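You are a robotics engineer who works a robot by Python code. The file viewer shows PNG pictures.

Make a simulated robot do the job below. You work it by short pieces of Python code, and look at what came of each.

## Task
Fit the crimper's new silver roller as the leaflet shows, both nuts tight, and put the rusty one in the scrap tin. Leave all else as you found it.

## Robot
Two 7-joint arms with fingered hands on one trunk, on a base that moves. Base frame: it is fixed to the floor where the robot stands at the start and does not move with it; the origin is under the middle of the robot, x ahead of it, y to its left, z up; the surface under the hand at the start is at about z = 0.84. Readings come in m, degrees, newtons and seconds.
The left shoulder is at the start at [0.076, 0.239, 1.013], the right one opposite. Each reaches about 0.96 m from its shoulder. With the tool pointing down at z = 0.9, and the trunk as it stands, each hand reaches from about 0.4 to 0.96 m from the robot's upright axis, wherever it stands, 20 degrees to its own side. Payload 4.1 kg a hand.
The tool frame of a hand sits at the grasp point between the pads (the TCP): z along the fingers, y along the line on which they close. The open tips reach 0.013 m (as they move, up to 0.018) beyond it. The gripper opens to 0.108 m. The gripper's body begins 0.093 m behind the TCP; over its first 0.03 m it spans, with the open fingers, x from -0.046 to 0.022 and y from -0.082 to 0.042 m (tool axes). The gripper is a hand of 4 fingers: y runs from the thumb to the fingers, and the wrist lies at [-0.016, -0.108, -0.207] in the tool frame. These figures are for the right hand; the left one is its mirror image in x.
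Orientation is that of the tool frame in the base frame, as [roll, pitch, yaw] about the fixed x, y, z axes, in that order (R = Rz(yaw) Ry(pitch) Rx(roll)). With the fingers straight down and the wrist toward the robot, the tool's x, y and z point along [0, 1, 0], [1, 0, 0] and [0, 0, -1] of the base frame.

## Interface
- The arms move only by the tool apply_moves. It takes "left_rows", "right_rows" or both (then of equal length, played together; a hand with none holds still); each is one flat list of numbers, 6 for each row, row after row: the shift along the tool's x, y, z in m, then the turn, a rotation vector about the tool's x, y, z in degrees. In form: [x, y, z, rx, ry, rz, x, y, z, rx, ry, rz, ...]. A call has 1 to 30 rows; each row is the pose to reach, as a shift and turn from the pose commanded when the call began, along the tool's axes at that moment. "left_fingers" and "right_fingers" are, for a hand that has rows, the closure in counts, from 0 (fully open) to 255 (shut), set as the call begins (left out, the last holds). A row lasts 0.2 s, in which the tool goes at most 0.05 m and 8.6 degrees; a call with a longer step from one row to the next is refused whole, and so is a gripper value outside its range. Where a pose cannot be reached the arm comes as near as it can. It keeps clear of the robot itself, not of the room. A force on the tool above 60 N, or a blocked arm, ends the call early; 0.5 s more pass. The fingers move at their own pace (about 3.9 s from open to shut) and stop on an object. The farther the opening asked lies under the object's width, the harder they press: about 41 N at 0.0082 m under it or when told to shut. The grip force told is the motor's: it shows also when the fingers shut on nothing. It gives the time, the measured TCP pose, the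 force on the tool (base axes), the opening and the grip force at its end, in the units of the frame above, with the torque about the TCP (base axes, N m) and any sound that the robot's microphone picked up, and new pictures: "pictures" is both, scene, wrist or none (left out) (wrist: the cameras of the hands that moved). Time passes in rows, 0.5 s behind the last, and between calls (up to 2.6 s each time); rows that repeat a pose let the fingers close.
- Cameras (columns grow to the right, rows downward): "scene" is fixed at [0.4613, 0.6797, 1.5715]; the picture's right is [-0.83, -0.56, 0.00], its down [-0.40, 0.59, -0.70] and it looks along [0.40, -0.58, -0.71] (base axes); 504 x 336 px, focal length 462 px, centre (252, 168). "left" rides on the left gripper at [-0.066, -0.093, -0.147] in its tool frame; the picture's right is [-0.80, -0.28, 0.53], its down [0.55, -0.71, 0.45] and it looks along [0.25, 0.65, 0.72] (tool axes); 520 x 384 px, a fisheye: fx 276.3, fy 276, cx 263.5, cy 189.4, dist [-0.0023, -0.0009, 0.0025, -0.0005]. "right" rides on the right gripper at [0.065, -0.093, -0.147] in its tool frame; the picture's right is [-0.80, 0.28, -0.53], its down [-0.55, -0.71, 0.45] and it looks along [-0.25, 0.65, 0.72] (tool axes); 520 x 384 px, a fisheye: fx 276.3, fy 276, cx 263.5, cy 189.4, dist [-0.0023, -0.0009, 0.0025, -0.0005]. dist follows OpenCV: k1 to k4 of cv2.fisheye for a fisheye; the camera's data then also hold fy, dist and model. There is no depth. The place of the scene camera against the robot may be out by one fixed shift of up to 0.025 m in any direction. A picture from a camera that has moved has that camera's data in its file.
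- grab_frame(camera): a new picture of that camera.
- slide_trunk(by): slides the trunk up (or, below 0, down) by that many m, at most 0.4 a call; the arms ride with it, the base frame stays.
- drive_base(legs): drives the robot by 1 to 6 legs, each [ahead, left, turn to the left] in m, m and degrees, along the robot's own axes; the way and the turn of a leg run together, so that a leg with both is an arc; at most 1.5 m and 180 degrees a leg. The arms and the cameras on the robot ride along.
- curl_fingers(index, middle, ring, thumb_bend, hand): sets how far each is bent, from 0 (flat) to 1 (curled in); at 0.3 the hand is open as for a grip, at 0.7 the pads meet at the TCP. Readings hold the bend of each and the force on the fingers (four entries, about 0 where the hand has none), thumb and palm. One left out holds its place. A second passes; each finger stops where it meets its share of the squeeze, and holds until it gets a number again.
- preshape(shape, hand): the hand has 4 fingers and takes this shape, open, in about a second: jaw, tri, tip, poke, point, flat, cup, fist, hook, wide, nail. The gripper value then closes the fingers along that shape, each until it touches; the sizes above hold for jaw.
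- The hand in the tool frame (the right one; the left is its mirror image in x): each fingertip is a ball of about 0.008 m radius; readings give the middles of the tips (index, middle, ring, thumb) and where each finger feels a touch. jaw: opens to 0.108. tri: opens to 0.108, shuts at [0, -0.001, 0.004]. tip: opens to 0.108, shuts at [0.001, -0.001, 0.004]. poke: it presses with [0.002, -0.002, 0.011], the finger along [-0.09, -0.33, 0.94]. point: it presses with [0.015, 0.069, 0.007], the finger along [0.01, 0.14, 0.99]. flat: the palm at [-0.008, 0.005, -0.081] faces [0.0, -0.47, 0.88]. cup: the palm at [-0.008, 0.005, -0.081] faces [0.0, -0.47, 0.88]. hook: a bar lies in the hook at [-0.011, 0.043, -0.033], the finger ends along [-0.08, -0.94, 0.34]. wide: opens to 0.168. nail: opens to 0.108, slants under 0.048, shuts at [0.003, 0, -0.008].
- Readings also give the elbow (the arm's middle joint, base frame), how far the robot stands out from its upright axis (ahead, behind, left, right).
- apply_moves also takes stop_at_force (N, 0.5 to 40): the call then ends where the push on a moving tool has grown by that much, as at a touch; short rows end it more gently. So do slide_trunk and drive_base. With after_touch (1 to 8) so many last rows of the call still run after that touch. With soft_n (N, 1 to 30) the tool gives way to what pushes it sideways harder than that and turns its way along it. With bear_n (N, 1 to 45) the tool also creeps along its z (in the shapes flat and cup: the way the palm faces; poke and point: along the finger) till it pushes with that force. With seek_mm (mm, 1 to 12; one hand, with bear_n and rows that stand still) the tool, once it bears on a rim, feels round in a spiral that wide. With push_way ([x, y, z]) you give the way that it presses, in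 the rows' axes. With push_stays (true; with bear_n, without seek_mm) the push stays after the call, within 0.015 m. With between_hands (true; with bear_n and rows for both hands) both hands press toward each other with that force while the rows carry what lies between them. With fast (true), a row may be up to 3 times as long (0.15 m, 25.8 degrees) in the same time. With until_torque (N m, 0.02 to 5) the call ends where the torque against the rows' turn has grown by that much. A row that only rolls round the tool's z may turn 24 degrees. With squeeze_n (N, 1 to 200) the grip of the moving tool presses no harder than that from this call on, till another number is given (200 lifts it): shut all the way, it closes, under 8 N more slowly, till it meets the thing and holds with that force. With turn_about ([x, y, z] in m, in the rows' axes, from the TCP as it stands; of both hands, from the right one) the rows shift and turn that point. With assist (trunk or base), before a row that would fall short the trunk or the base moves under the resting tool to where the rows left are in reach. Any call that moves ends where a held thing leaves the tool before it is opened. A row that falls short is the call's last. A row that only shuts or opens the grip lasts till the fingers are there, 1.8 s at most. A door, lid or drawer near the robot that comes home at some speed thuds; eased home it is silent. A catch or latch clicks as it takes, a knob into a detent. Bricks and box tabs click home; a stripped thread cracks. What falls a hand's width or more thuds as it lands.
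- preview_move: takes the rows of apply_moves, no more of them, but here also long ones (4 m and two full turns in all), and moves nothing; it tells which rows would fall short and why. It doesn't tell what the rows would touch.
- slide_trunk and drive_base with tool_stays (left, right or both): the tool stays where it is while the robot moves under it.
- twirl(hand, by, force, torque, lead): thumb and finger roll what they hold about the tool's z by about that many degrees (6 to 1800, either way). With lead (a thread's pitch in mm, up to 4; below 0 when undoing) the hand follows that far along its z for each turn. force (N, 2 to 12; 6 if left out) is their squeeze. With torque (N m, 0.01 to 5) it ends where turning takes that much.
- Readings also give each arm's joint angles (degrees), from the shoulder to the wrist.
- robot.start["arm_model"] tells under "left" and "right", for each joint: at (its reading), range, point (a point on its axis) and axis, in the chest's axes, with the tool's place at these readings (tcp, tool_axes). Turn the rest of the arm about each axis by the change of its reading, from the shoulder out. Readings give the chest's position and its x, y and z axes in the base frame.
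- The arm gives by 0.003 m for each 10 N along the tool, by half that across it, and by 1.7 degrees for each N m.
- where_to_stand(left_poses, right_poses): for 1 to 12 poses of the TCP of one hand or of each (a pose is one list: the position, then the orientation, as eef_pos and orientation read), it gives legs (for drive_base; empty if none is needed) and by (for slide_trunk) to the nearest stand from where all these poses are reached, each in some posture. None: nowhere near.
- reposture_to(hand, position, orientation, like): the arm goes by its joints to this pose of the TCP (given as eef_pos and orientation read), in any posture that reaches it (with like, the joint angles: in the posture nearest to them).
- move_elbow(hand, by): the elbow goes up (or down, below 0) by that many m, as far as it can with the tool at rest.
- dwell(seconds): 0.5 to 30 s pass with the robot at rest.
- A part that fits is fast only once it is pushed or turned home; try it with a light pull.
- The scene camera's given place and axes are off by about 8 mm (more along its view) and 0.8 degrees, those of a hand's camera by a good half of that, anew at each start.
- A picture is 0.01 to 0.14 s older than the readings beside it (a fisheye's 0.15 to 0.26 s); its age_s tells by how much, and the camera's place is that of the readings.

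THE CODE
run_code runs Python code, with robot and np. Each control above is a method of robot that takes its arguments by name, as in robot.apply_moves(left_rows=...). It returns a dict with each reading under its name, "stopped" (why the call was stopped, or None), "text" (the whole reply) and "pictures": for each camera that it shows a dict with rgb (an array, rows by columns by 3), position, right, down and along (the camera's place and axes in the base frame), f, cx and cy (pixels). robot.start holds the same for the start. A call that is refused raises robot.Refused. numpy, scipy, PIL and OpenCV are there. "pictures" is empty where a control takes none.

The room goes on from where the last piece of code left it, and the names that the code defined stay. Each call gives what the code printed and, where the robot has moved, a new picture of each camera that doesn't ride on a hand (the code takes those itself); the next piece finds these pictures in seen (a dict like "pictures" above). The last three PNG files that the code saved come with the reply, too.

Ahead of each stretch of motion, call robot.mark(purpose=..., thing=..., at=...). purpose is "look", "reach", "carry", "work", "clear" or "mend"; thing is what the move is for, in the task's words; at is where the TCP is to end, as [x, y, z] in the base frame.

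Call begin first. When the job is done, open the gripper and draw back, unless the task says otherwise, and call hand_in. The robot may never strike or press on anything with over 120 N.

Request:
begin()

```text
The code runs in /workdir/runs/start0.
t: 0.0
left_eef_pos: [0.4895, 0.4643, 0.9831]
left_orientation: [-179.9, 0.1, 90.0]
left_wrist_force: [-0.3, 0.2, -0.6]
left_ft_torque: [0.01, 0.02, 0.02]
left_grip_width: 0.1075
left_grasp_force: 0.1
left_shape: jaw
left_bend: [0.3, 0.3, 0.3, 0.3]
left_finger forces: [0.0, 0.1, 0.1, 0.0, 0.0, 0.1]
left_fingertips: [[-0.009, 0.0604, 0.0046], [0.0098, 0.062, 0.0041], [0.0282, 0.0621, 0.0003], [0.0071, -0.0608, 0.0022]]
left_joint angles: [14.9, 81.7, 22.0, 129.7, 81.6, -95.5, 40.0]
left_elbow: [0.1457, 0.6203, 0.9826]
right_eef_pos: [0.5613, -0.0318, 0.9726]
right_orientation: [-180.0, 0.1, 90.0]
right_wrist_force: [0.9, 0.6, 0.1]
right_ft_torque: [-0.01, -0.02, -0.01]
right_grip_width: 0.108
right_grasp_force: 0.0
right_shape: jaw
right_bend: [0.3, 0.3, 0.3, 0.3]
right_finger forces: [0.0, 0.1, 0.0, 0.0, 0.1, 0.0]
right_fingertips: [[0.0093, 0.0609, 0.0044], [-0.0097, 0.0623, 0.004], [-0.0277, 0.0612, -0.0004], [-0.0075, -0.0612, 0.0021]]
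right_joint angles: [96.9, 47.8, -60.6, 106.7, -107.7, 95.5, -102.9]
right_elbow: [0.4337, -0.3802, 1.14]
trunk travel left (down, up): [-0.519, 0.421]
robot x, y, heading: [-0.0015, -0.0001, 0.1]
stands out: [0.643, 0.289, 0.696, 0.445]
chest position: [0.0034, 0.0017, 1.0116]
chest axes: [[1.0, 0.0, -0.0035], [0.0, 1.0, -0.0015], [0.0035, 0.0015, 1.0]]
at 0 s; pictures: scene
```

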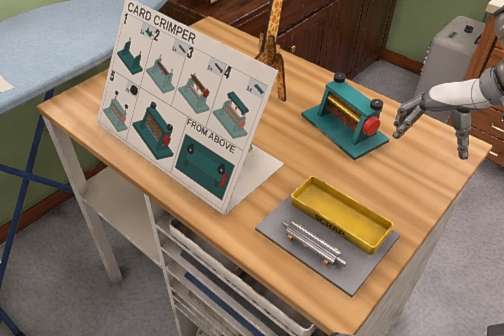

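```python
from PIL import Image
import json
print(robot.start.keys())
print(robot.start['arm_model'])
P={}
for c in ['scene','left','right']:
    r=robot.grab_frame(camera=c)
    print(r['text'])
    p=r['pictures'][c]; P[c]=p
    print({k:v for k,v in p.items() if k!='rgb'})
    im=Image.fromarray(p['rgb']); im=im.resize((im.width*3,im.height*3),Image.LANCZOS); im.save(f'{c}0.png')
```

```text
dict_keys(['stopped', 'text', 't', 'left_eef_pos', 'left_orientation', 'left_wrist_force', 'left_ft_torque', 'left_grip_width', 'left_grasp_force', 'left_shape', 'left_bend', 'left_finger forces', 'left_fingertips', 'left_joint angles', 'left_elbow', 'right_eef_pos', 'right_orientation', 'right_wrist_force', 'right_ft_torque', 'right_grip_width', 'right_grasp_force', 'right_shape', 'right_bend', 'right_finger forces', 'right_fingertips', 'right_joint angles', 'right_elbow', 'trunk travel left (down, up)', 'robot x, y, heading', 'stands out', 'chest position', 'chest axes', 'pictures', 'arm_model'])
{'left': {'at': [14.95, 81.66, 21.99, 129.72, 81.65, -95.45, 39.96], 'range': [[-66.0, 170.0], [-23.0, 147.0], [-147.0, 147.0], [2.0, 144.0], [-164.0, 164.0], [-115.0, 115.0], [-172.0, 172.0]], 'point': [[0.0665, 0.1641, 0.0008], [0.0721, 0.2375, 0.0016], [0.0849, 0.3507, -0.0132], [0.1403, 0.6143, -0.0292], [0.2173, 0.5703, 0.0363], [0.3738, 0.4765, 0.1823], [0.4072, 0.4766, 0.1386]], 'axis': [[0.001, -0.9549, -0.297], [0.9653, -0.0766, 0.2496], [-0.1116, -0.9853, 0.1292], [0.5803, -0.1701, -0.7964], [-0.5492, 0.6403, -0.537], [-0.5106, -0.7658, -0.3909], [-0.6063, -0.0016, 0.7952]], 'slides': [False, False, False, False, False, False, False], 'tcp': [0.4832, 0.4607, -0.0241], 'tool_axes': [[-0.0001, 1.0, 0.002], [1.0, 0.0001, 0.0056], [0.0056, 0.002, -1.0]]}, 'right': {'at': [96.88,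 47.78, -60.56, 106.7, -107.7, 95.5, -102.95], 'range': [[-66.0, 170.0], [-23.0, 147.0], [-147.0, 147.0], [2.0, 144.0], [-164.0, 164.0], [-115.0, 115.0], [-172.0, 172.0]], 'point': [[0.0665, -0.1672, 0.0003], [0.088, -0.2336, 0.0235], [0.1861, -0.286, 0.0524], [0.4269, -0.3807, 0.1291], [0.4687, -0.2841, 0.1619], [0.4448, -0.0517, 0.1712], [0.4782, -0.0516, 0.1275]], 'axis': [[-0.001, -0.9558, 0.2941], [0.1231, -0.2919, -0.9485], [0.8537, -0.4561, 0.2512], [-0.3558, -0.1589, 0.921], [0.1189, 0.9698, 0.2132], [-0.7749, 0.2249, -0.5908], [0.6066, 0.0016, -0.795]], 'slides': [False, False, False, False, False, False, False], 'tcp': [0.5543, -0.0351, -0.035], 'tool_axes': [[-0.0003, 1.0, 0.0018], [1.0, 0.0003, 0.006], [0.006, 0.0018, -1.0]]}}
taken
{'position': array([0.4613, 0.6797, 1.5715]), 'right': array([-0.8252, -0.5649,  0.    ]), 'down': array([-0.4025,  0.588 , -0.7016]), 'along': array([ 0.3963, -0.5789, -0.7126]), 'f': 461.6, 'cx': 252.0, 'cy': 168.0, 'age_s': 0.099}
taken
{'position': array([0.398 , 0.397 , 1.1307]), 'right': array([-0.2844, -0.7981, -0.5312]), 'down': array([-0.706 ,  0.5492, -0.4471]), 'along': array([ 0.6486,  0.2479, -0.7196]), 'f': 276.3, 'cx': 263.5, 'cy': 189.4, 'fy': 276.0, 'dist': array([-0.0023, -0.0009,  0.0025, -0.0005]), 'model': 'fisheye', 'age_s': 0.229}
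taken
{'position': array([0.468 , 0.0337, 1.1201]), 'right': array([ 0.2849, -0.7973,  0.5323]), 'down': array([-0.7052, -0.5504, -0.4471]), 'along': array([ 0.6493, -0.248 , -0.7189]), 'f': 276.3, 'cx': 263.5, 'cy': 189.4, 'fy': 276.0, 'dist': array([-0.0023, -0.0009,  0.0025, -0.0005]), 'model': 'fisheye', 'age_s': 0.197}
at 0 s; pictures: scene0.png, left0.png, right0.png
```

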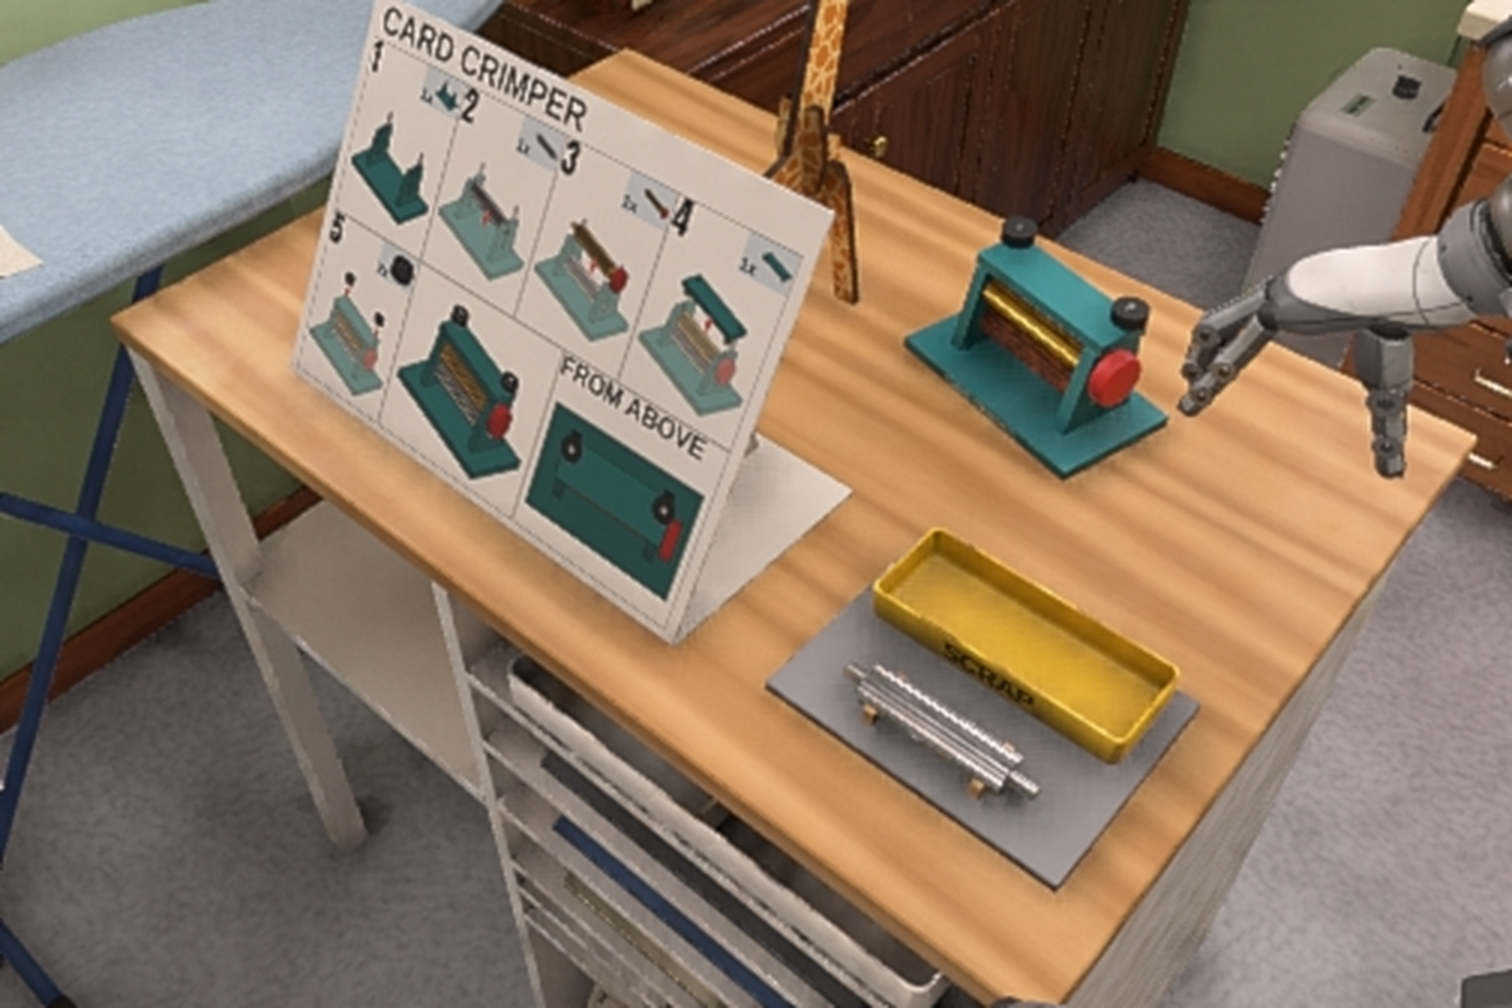

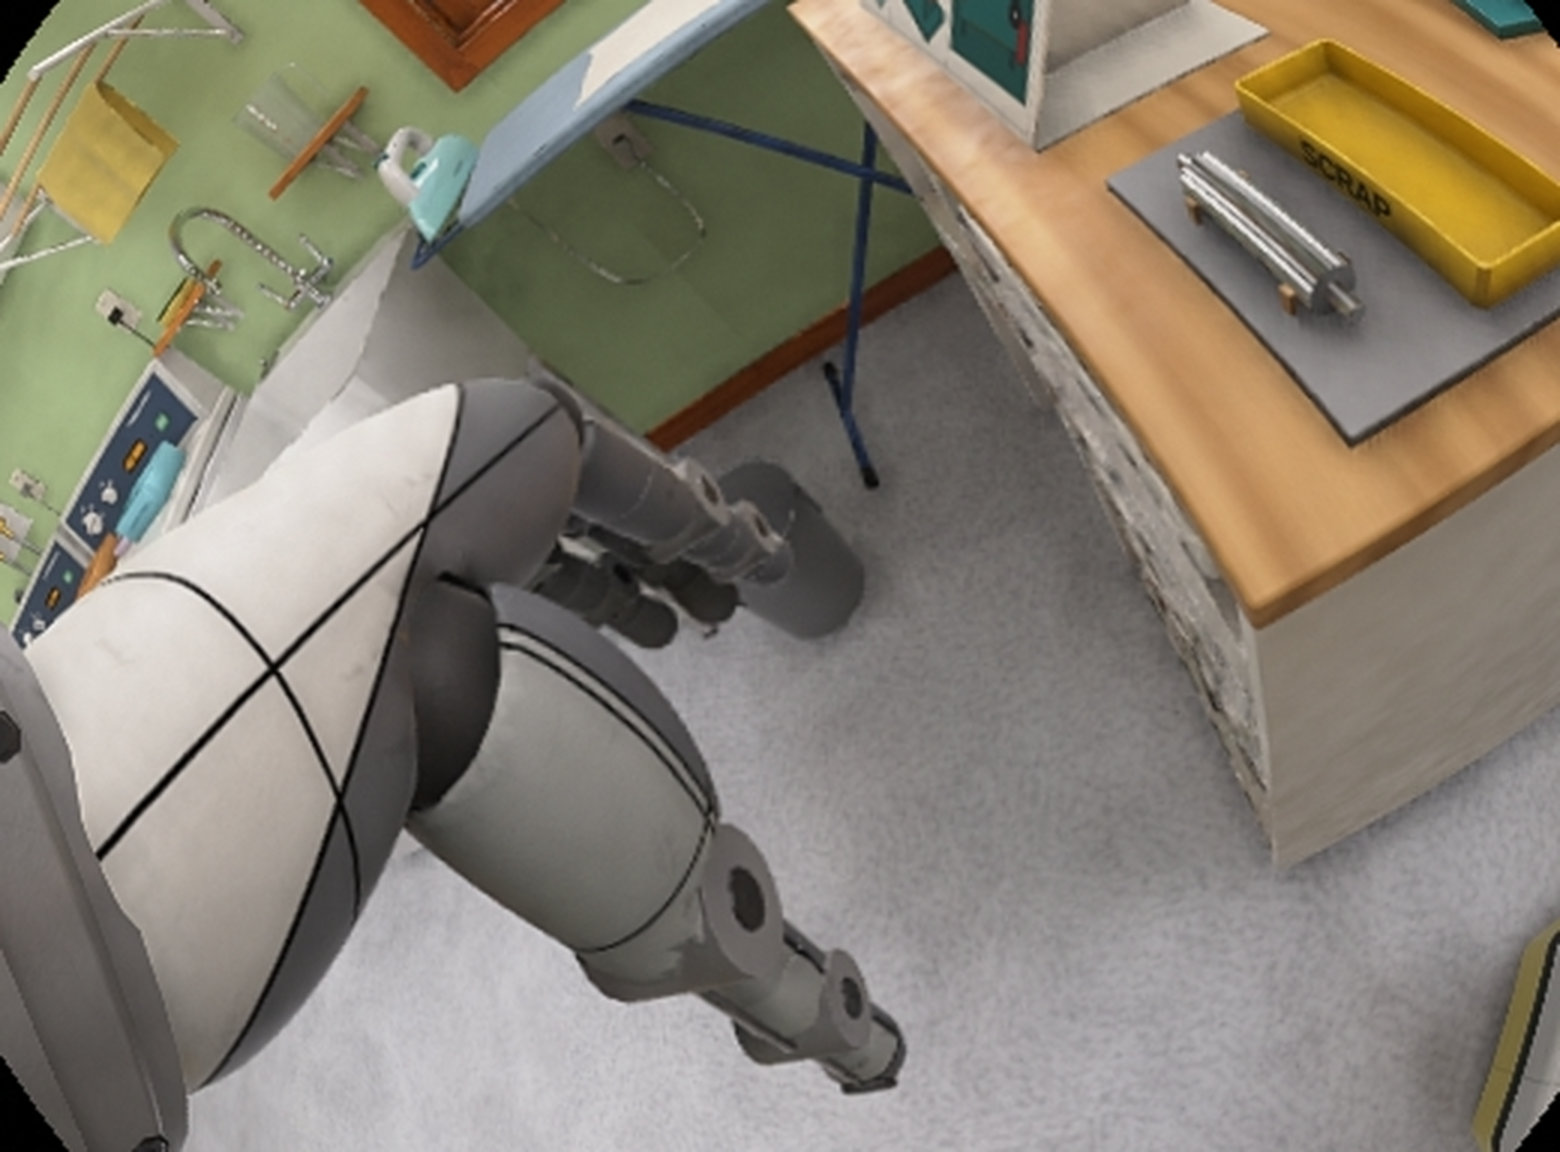

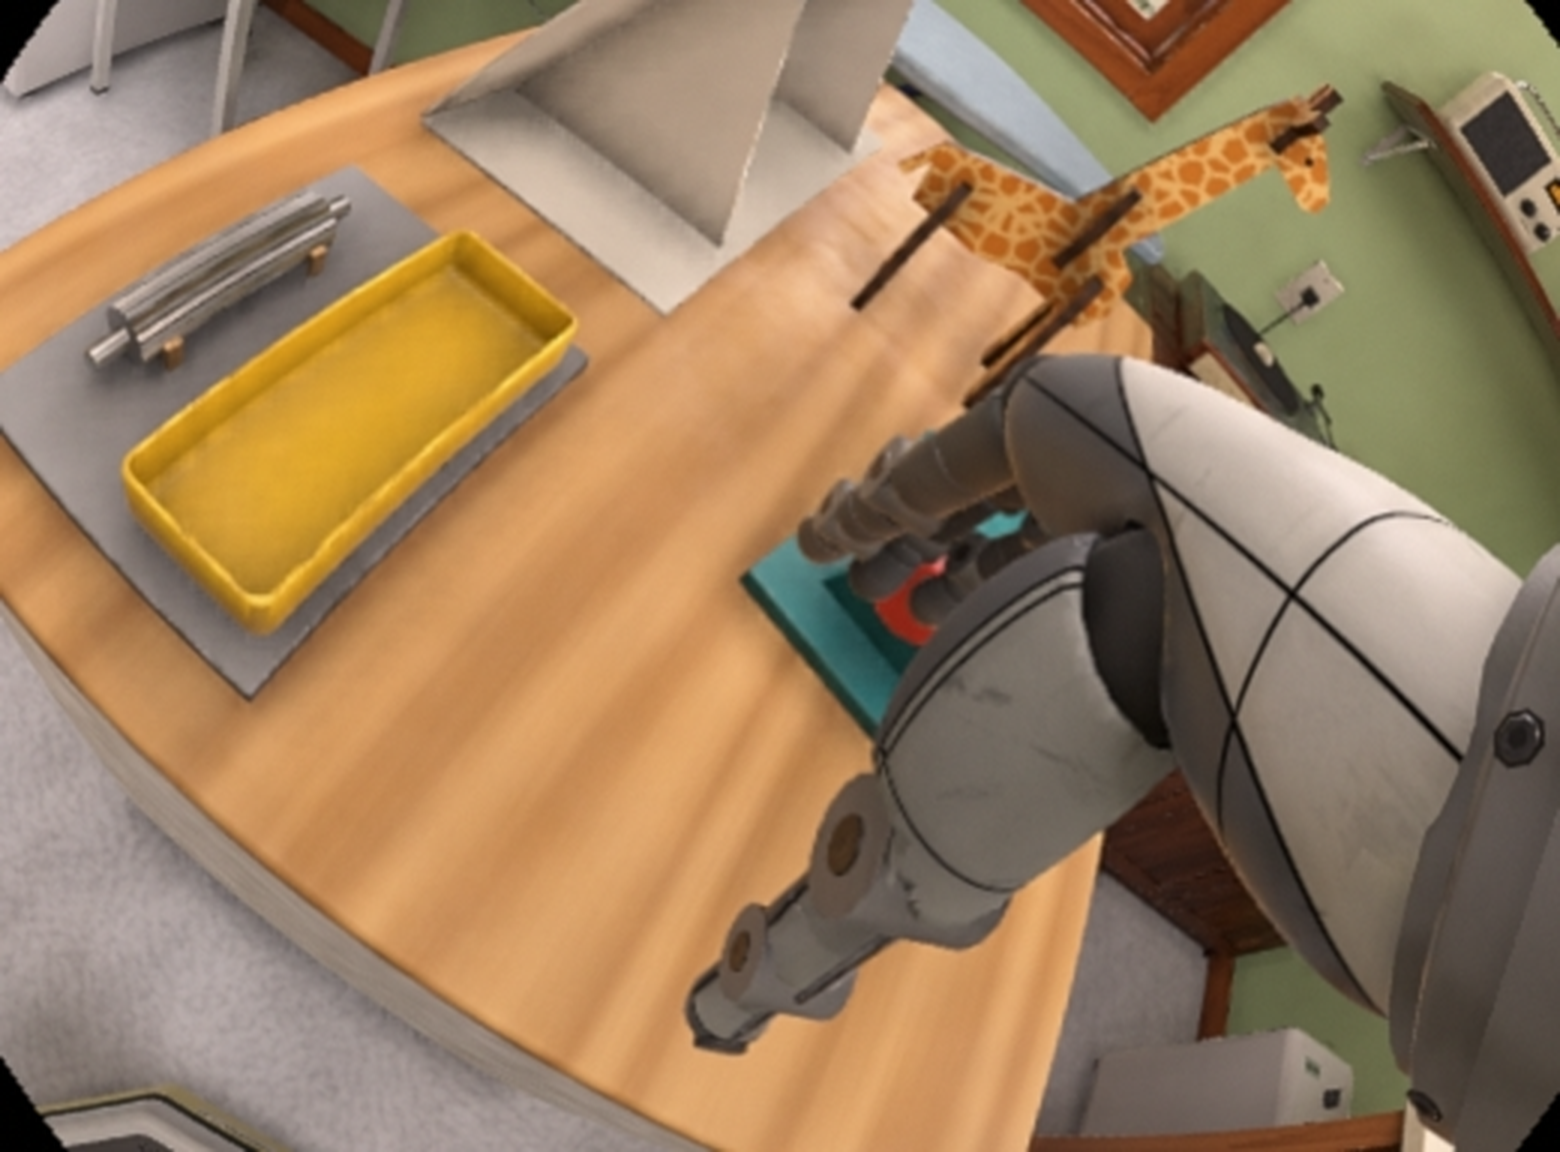

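```python
import cv2
def avg(c,n=8):
    ims=[]
    for i in range(n):
        p=robot.grab_frame(camera=c)['pictures'][c]
        ims.append(p['rgb'].astype(np.float32))
    p=dict(p); p['rgb']=np.mean(ims,0); p['sd']=np.std(ims,0).mean()
    return p
def crop(p,box,s,name,grid=0):
    x0,y0,x1,y1=box
    a=np.asarray(p['rgb'],np.float32)[y0:y1,x0:x1]
    a=cv2.resize(a,None,fx=s,fy=s,interpolation=cv2.INTER_CUBIC)
    a=np.clip(a,0,255).astype(np.uint8).copy()
    if grid:
        for x in range((x0//grid+1)*grid,x1,grid):
            X=int((x-x0+0.5)*s); cv2.line(a,(X,0),(X,8),(255,255,0),1); cv2.putText(a,str(x),(X-12,22),0,0.4,(255,255,0),1)
        for y in range((y0//grid+1)*grid,y1,grid):
            Y=int((y-y0+0.5)*s); cv2.line(a,(0,Y),(8,Y),(255,255,0),1); cv2.putText(a,str(y),(10,Y+4),0,0.4,(255,255,0),1)
    Image.fromarray(a).save(name)
    return a
S0=avg('scene',12); print(S0['sd'])
crop(S0,(90,0,290,220),6,'leaf.png')
crop(S0,(290,60,410,170),10,'crimp.png',10)
crop(S0,(250,165,410,300),8,'tray.png',10)
```

```text
0.7164252
at 0 s; pictures: leaf.png, crimp.png, tray.png
```

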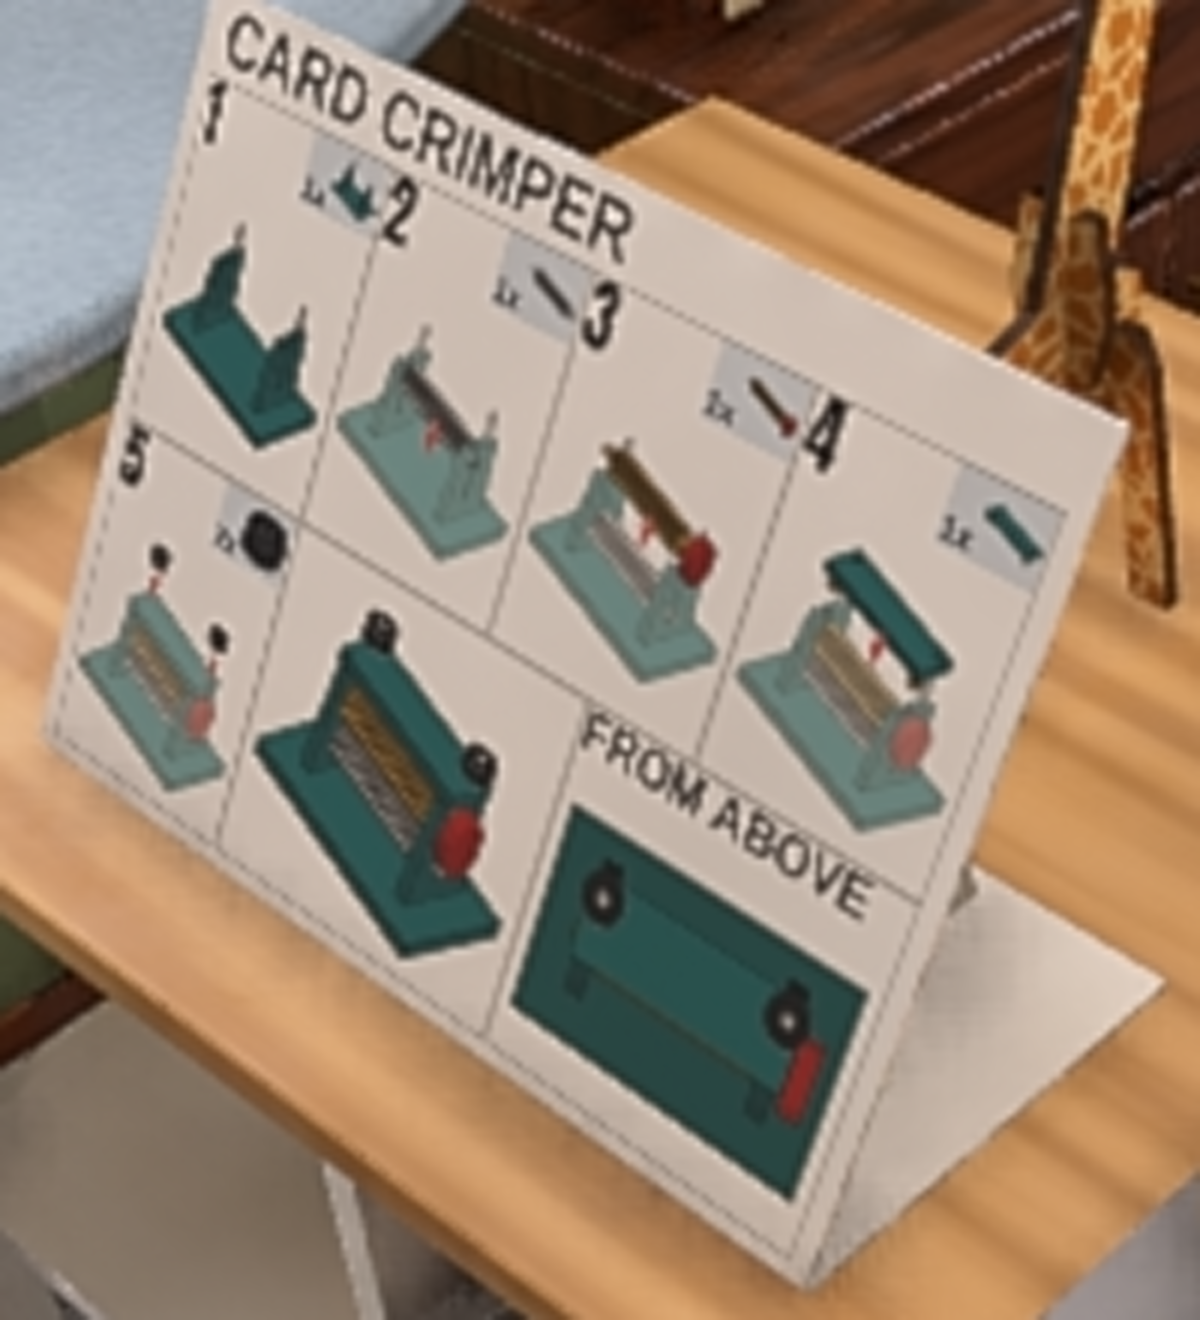

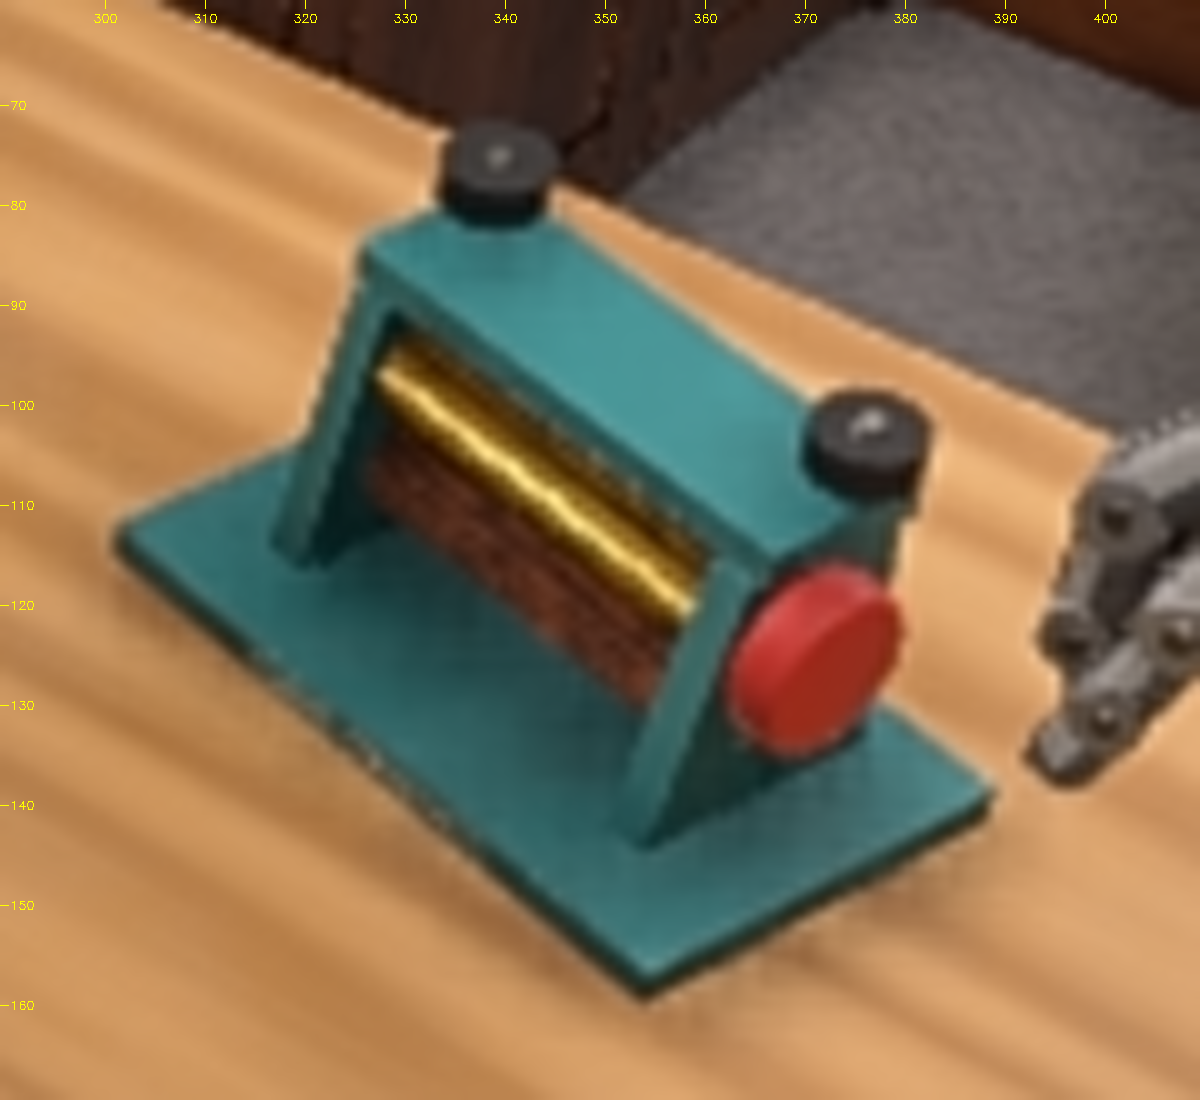

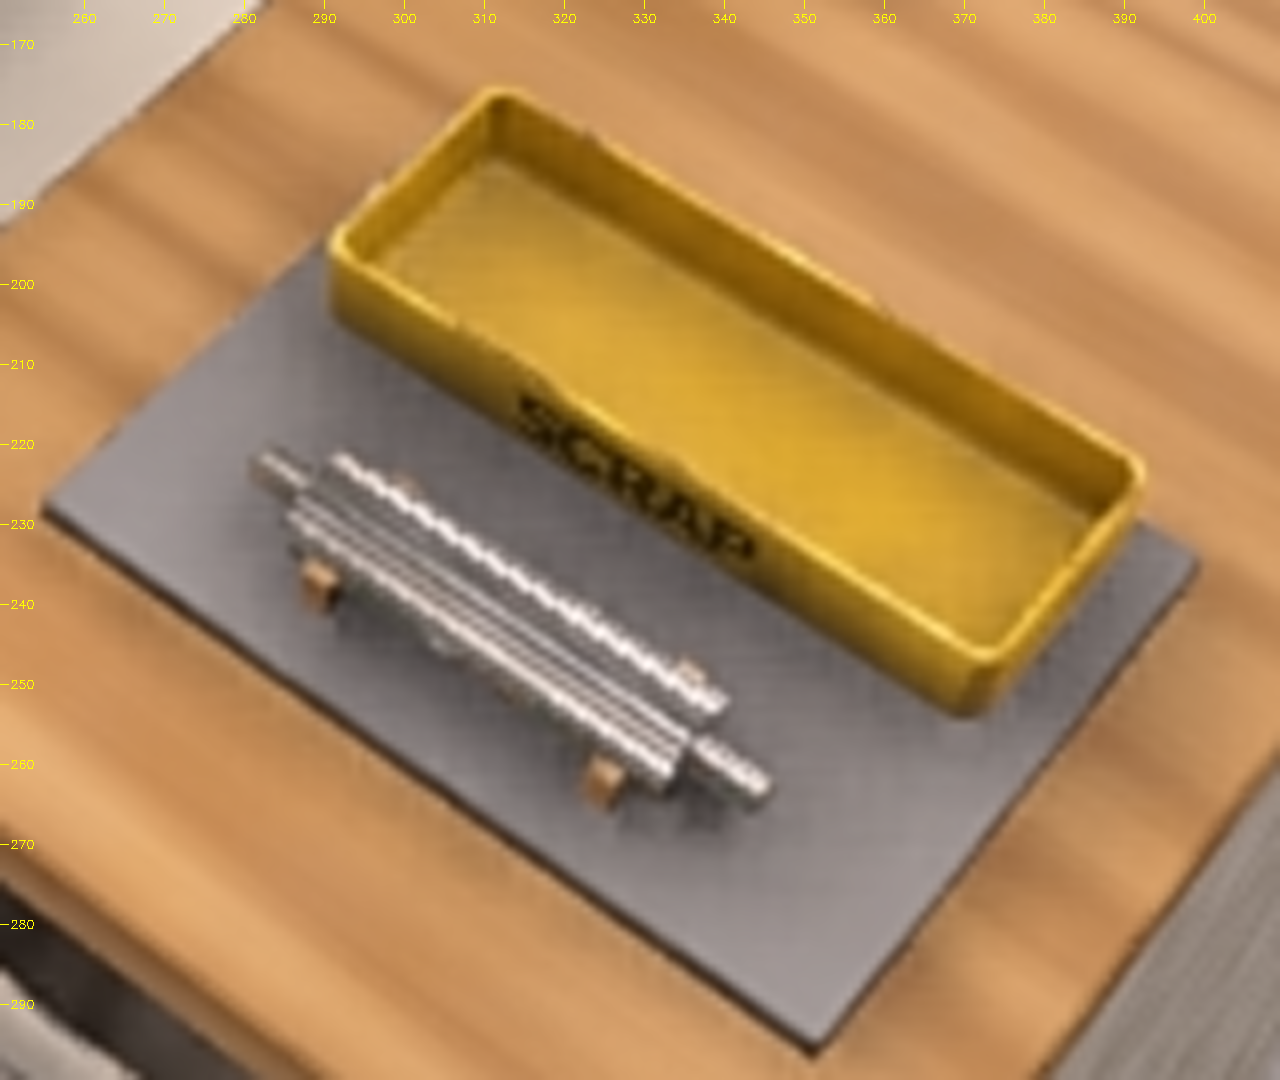

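```python
def ray(p,u,v):
    x=(u-p['cx'])/p['f']; y=(v-p['cy'])/p.get('fy',p['f'])
    if p.get('model')=='fisheye':
        td=np.hypot(x,y); k=p['dist']; t=td
        for i in range(10):
            t=td/(1+k[0]*t**2+k[1]*t**4+k[2]*t**6+k[3]*t**8)
        d=np.array([x/td*np.sin(t),y/td*np.sin(t),np.cos(t)]) if td>1e-9 else np.array([0,0,1.])
    else:
        d=np.array([x,y,1.]); d/=np.linalg.norm(d)
    w=d[0]*p['right']+d[1]*p['down']+d[2]*p['along']
    return w/np.linalg.norm(w)
def proj(p,X):
    X=np.asarray(X,float); D=X-p['position']
    x=D@p['right']; y=D@p['down']; z=D@p['along']
    if p.get('model')=='fisheye':
        r=np.hypot(x,y); t=np.arctan2(r,z); k=p['dist']
        td=t*(1+k[0]*t**2+k[1]*t**4+k[2]*t**6+k[3]*t**8)
        return np.stack([p['cx']+p['f']*td*x/(r+1e-12),p['cy']+p['fy']*td*y/(r+1e-12)],-1)
    return np.stack([p['cx']+p['f']*x/z,p['cy']+p['f']*y/z],-1)
def onz(p,u,v,z):
    d=ray(p,u,v); return p['position']+d*(z-p['position'][2])/d[2]
def tri(obs):
    A=np.zeros((3,3));b=np.zeros(3)
    for p,u,v in obs:
        d=ray(p,u,v);M=np.eye(3)-np.outer(d,d);A+=M;b+=M@p['position']
    X=np.linalg.solve(A,b)
    return X,[np.round(proj(p,X)-[u,v],1) for p,u,v in obs]
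np.set_printoptions(precision=4,suppress=True,linewidth=150)
def c2p(box,s,X,Y): return box[0]+X/s-0.5, box[1]+Y/s-0.5
b=(90,0,290,220)
src=np.float32([c2p(b,6,215,-20),c2p(b,6,1125,425),c2p(b,6,805,1290),c2p(b,6,42,745)])
dst=np.float32([[0,0],[1500,0],[1500,1100],[0,1100]])
H=cv2.getPerspectiveTransform(src,dst)
w=cv2.warpPerspective(S0['rgb'],H,(1500,1100),flags=cv2.INTER_LANCZOS4)
Image.fromarray(np.clip(w,0,255).astype(np.uint8)).save('leafr.png')
L0=avg('left');R0=avg('right')
crop(L0,(360,0,520,160),7,'l.png',10)
crop(R0,(0,40,210,240),6,'r.png',10)
```

```text
at 0 s; pictures: leafr.png, l.png, r.png
```

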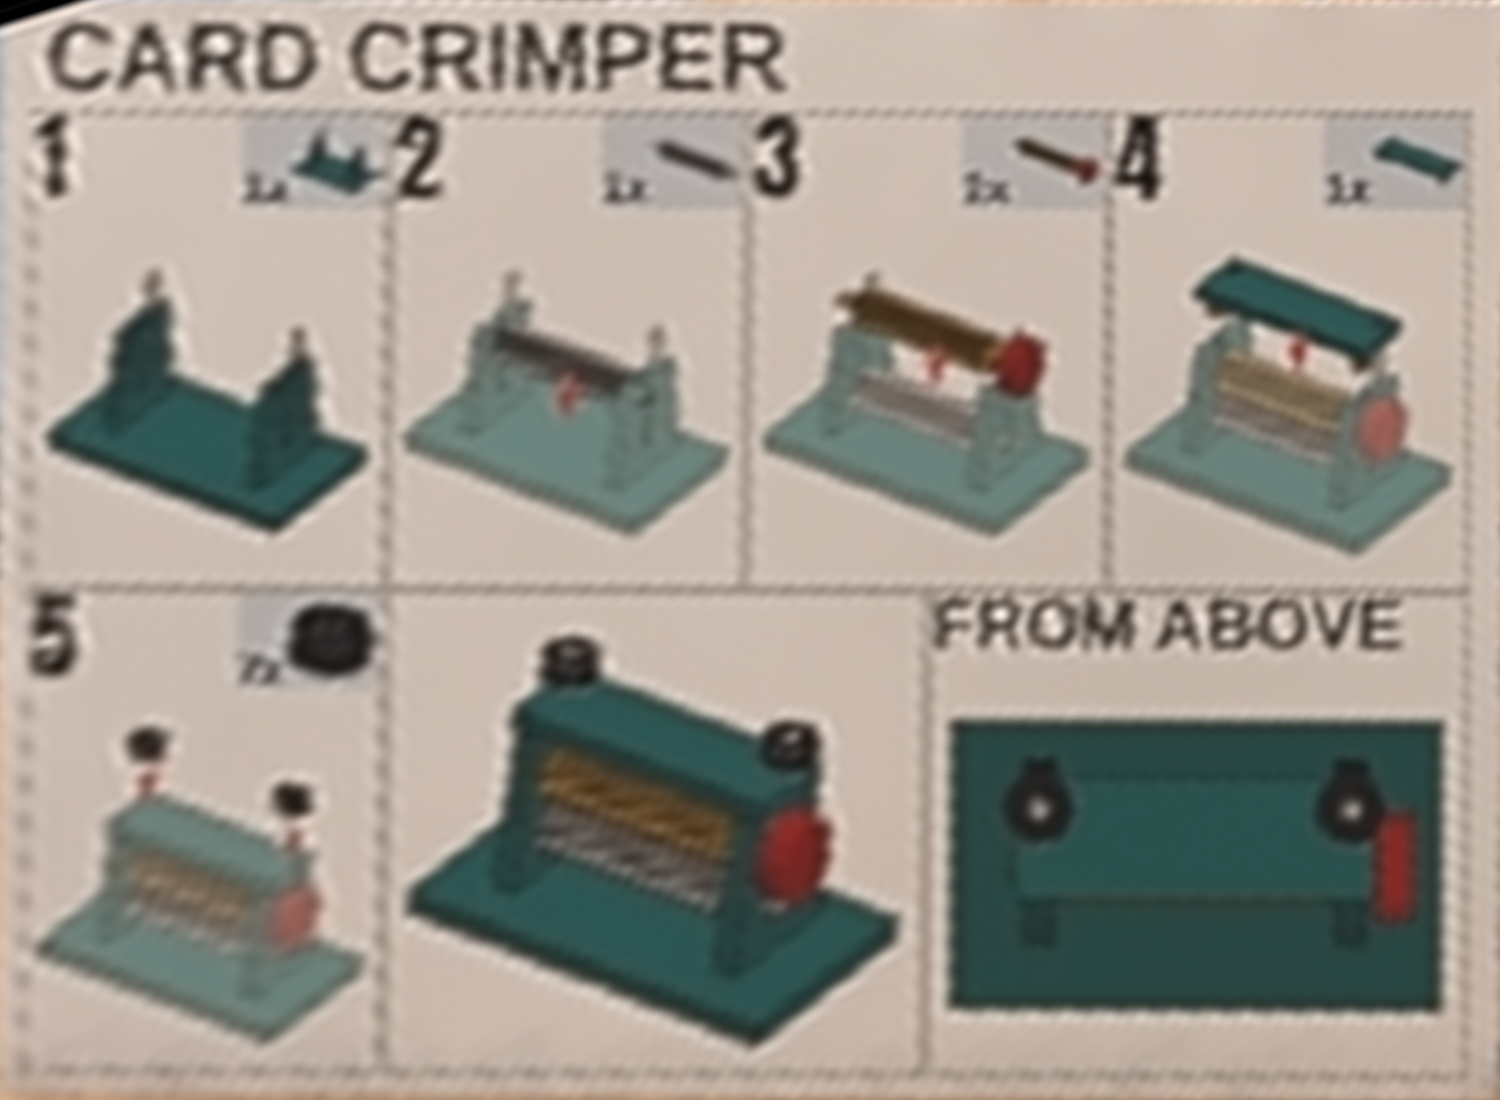

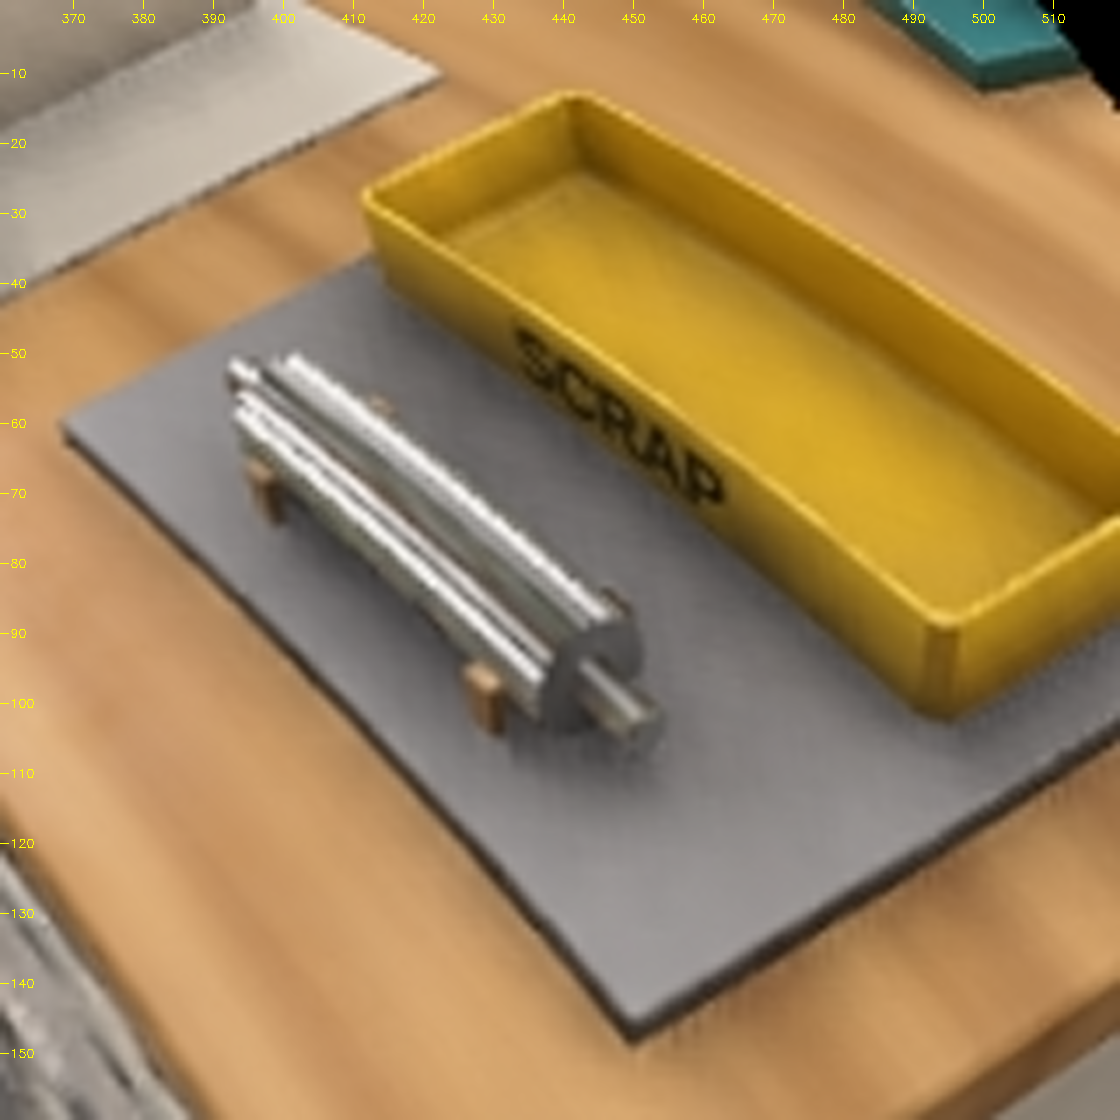

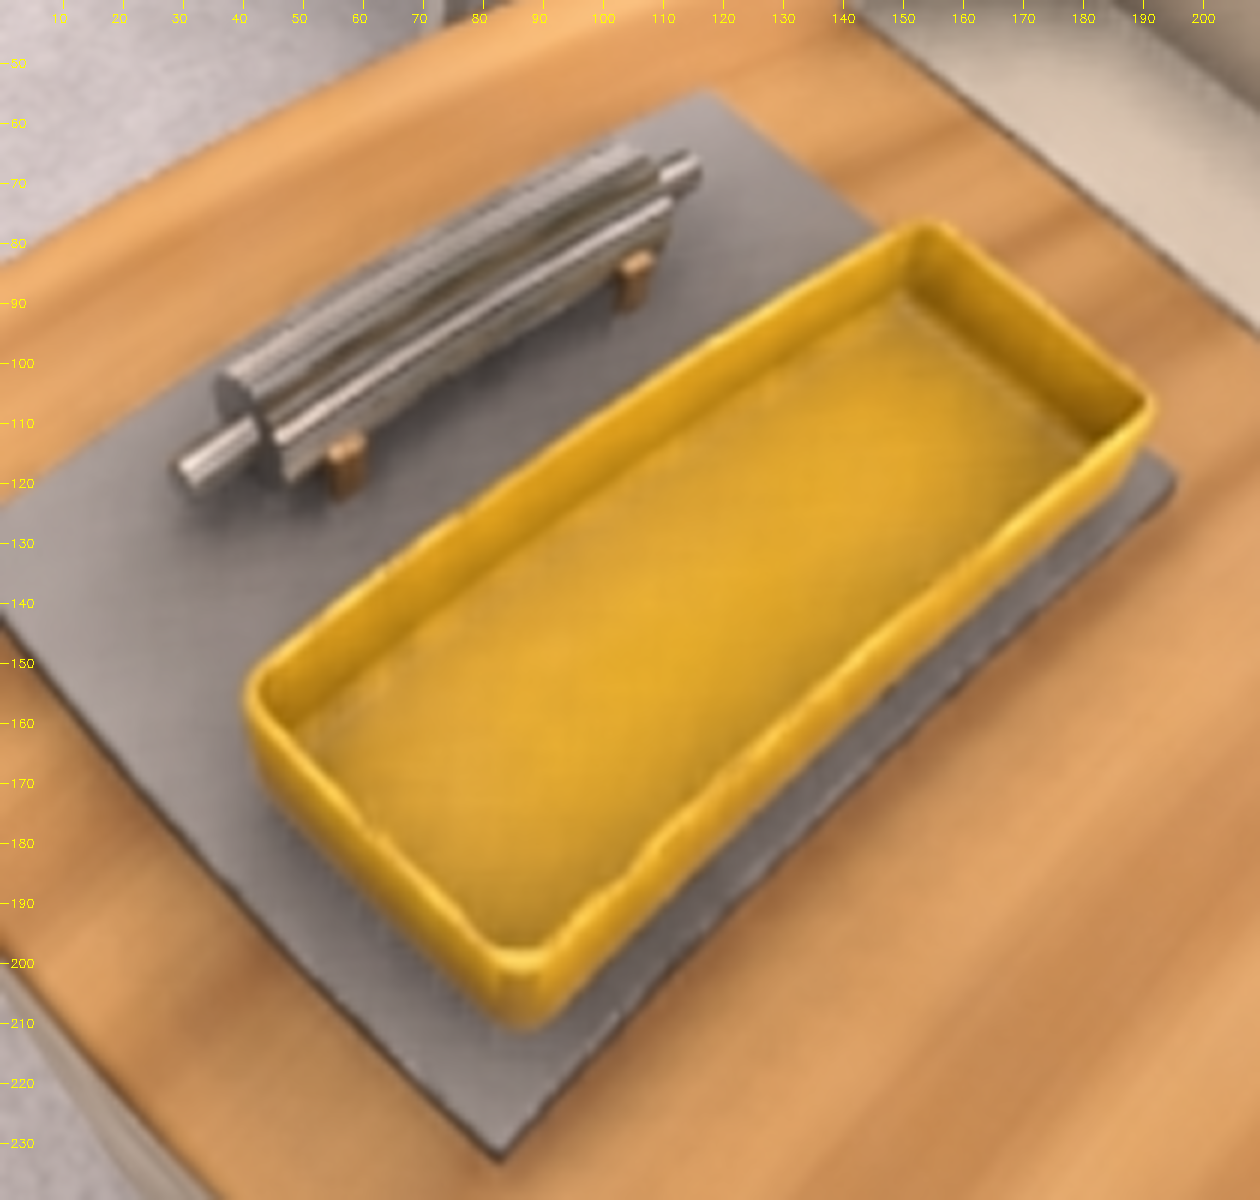

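```python
bs=(250,165);bl=(360,0);br=(0,40);bc=(290,60);o=(0,0)
OBS={
'matA':[('S0',c2p(bs,8,42,505)),('L0',c2p(bl,7,62,425)),('R0',c2p(br,6,708,90))],
'matB':[('S0',c2p(bs,8,815,1045)),('L0',c2p(bl,7,635,1022))],
'matC':[('S0',c2p(bs,8,1200,560)),('R0',c2p(br,6,498,1152))],
'rfar':[('S0',c2p(bs,8,258,465)),('L0',c2p(bl,7,236,372)),('R0',c2p(br,6,695,168))],
'rnear':[('S0',c2p(bs,8,762,790)),('L0',c2p(bl,7,645,722)),('R0',c2p(br,6,185,477))],
'leafR':[('S0',c2p((90,0),6,1165,985)),('L0',c2p(bl,7,443,75)),('R0',c2p(o,3,667,314))],
'baseNL':[('S0',c2p(bc,10,648,978)),('L0',c2p(bl,7,982,62)),('R0',c2p(o,3,744,576))],
}
V={'S0':S0,'L0':L0,'R0':R0}
for k,v in OBS.items():
    print(k,*tri([(V[n],*uv) for n,uv in v]))
    if len(v)==3: print('   hands only',*tri([(V[n],*uv) for n,uv in v[1:]]))
for n,(X,Y) in dict(NL=(648,978),FL=(113,530),NR=(995,790)).items():
    print(n,onz(S0,*c2p(bc,10,X,Y),0.848))
for n,(X,Y) in dict(t1=(1475,438),t2=(112,320),t3=(625,48),t4=(1070,1000),gir=(850,302)).items():
    print(n,onz(S0,*c2p(o,3,X,Y),0.84))
for z in [0.92,0.93,0.94,0.95]:
    print(z,onz(S0,*c2p(bc,10,498,157),z),onz(S0,*c2p(bc,10,868,424),z))
for n,(X,Y) in dict(fl=(300,565),nl=(645,848),nl2=(620,830)).items():
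    print(n,onz(S0,*c2p(bc,10,X,Y),0.848))
crop(R0,(230,130,360,260),8,'r.png',10)
```

```text
matA [0.764  0.2334 0.8504] [array([-1.5,  3.3]), array([ 0.7, -4.9]), array([-1.1,  1.7])]
   hands only [0.7694 0.2373 0.8438] [array([-1.6, -2. ]), array([-1.4,  2.4])]
matB [0.545  0.2593 0.8533] [array([-0.7,  3.5]), array([ 2.1, -4.5])]
matC [0.5289 0.0915 0.8632] [array([-1.1, -0.9]), array([-1.8,  2.2])]
rfar [0.7227 0.2042 0.8668] [array([-2. ,  2.8]), array([ 1.6, -4.4]), array([-1.2,  1.3])]
   hands only [0.7284 0.2076 0.8603] [array([-1.2, -1.5]), array([-1.1,  1.9])]
rnear [0.5836 0.2188 0.8685] [array([-2.6,  2.6]), array([ 1.7, -5.8]), array([-2.6,  3.2])]
   hands only [0.5873 0.2226 0.8622] [array([-2.1, -2.3]), array([-1.7,  3.2])]
leafR [0.8094 0.0539 0.8483] [array([-1.6,  4. ]), array([ 0.4, -4.2]), array([0.7, 1.3])]
   hands only [0.814  0.0562 0.8414] [array([-1.2, -1.4]), array([-1.2,  1.9])]
baseNL [ 0.6864 -0.0413  0.8584] [array([-1.5,  4.2]), array([ 0.3, -3.8]), array([2.3, 1.3])]
   hands only [ 0.6884 -0.0395  0.852 ] [array([-0.8, -0.9]), array([-0.8,  1.5])]
NL [ 0.6927 -0.066   0.848 ]
FL [ 0.873  -0.1372  0.848 ]
NR [ 0.6532 -0.1699  0.848 ]
t1 [ 0.4488 -0.291   0.84  ]
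t2 [1.4485 0.2134 0.84  ]
t3 [ 1.3867 -0.4143  0.84  ]
t4 [0.5117 0.3027 0.84  ]
gir [ 0.9418 -0.1641  0.84  ]
0.92 [ 0.8274 -0.2367  0.92  ] [ 0.7079 -0.1879  0.92  ]
0.93 [ 0.8218 -0.2226  0.93  ] [ 0.7041 -0.1746  0.93  ]
0.94 [ 0.8161 -0.2086  0.94  ] [ 0.7004 -0.1613  0.94  ]
0.95 [ 0.8105 -0.1945  0.95  ] [ 0.6966 -0.148   0.95  ]
fl [ 0.8278 -0.1514  0.848 ]
nl [ 0.7122 -0.1051  0.848 ]
nl2 [ 0.7197 -0.1075  0.848 ]
at 0 s; pictures: r.png
```

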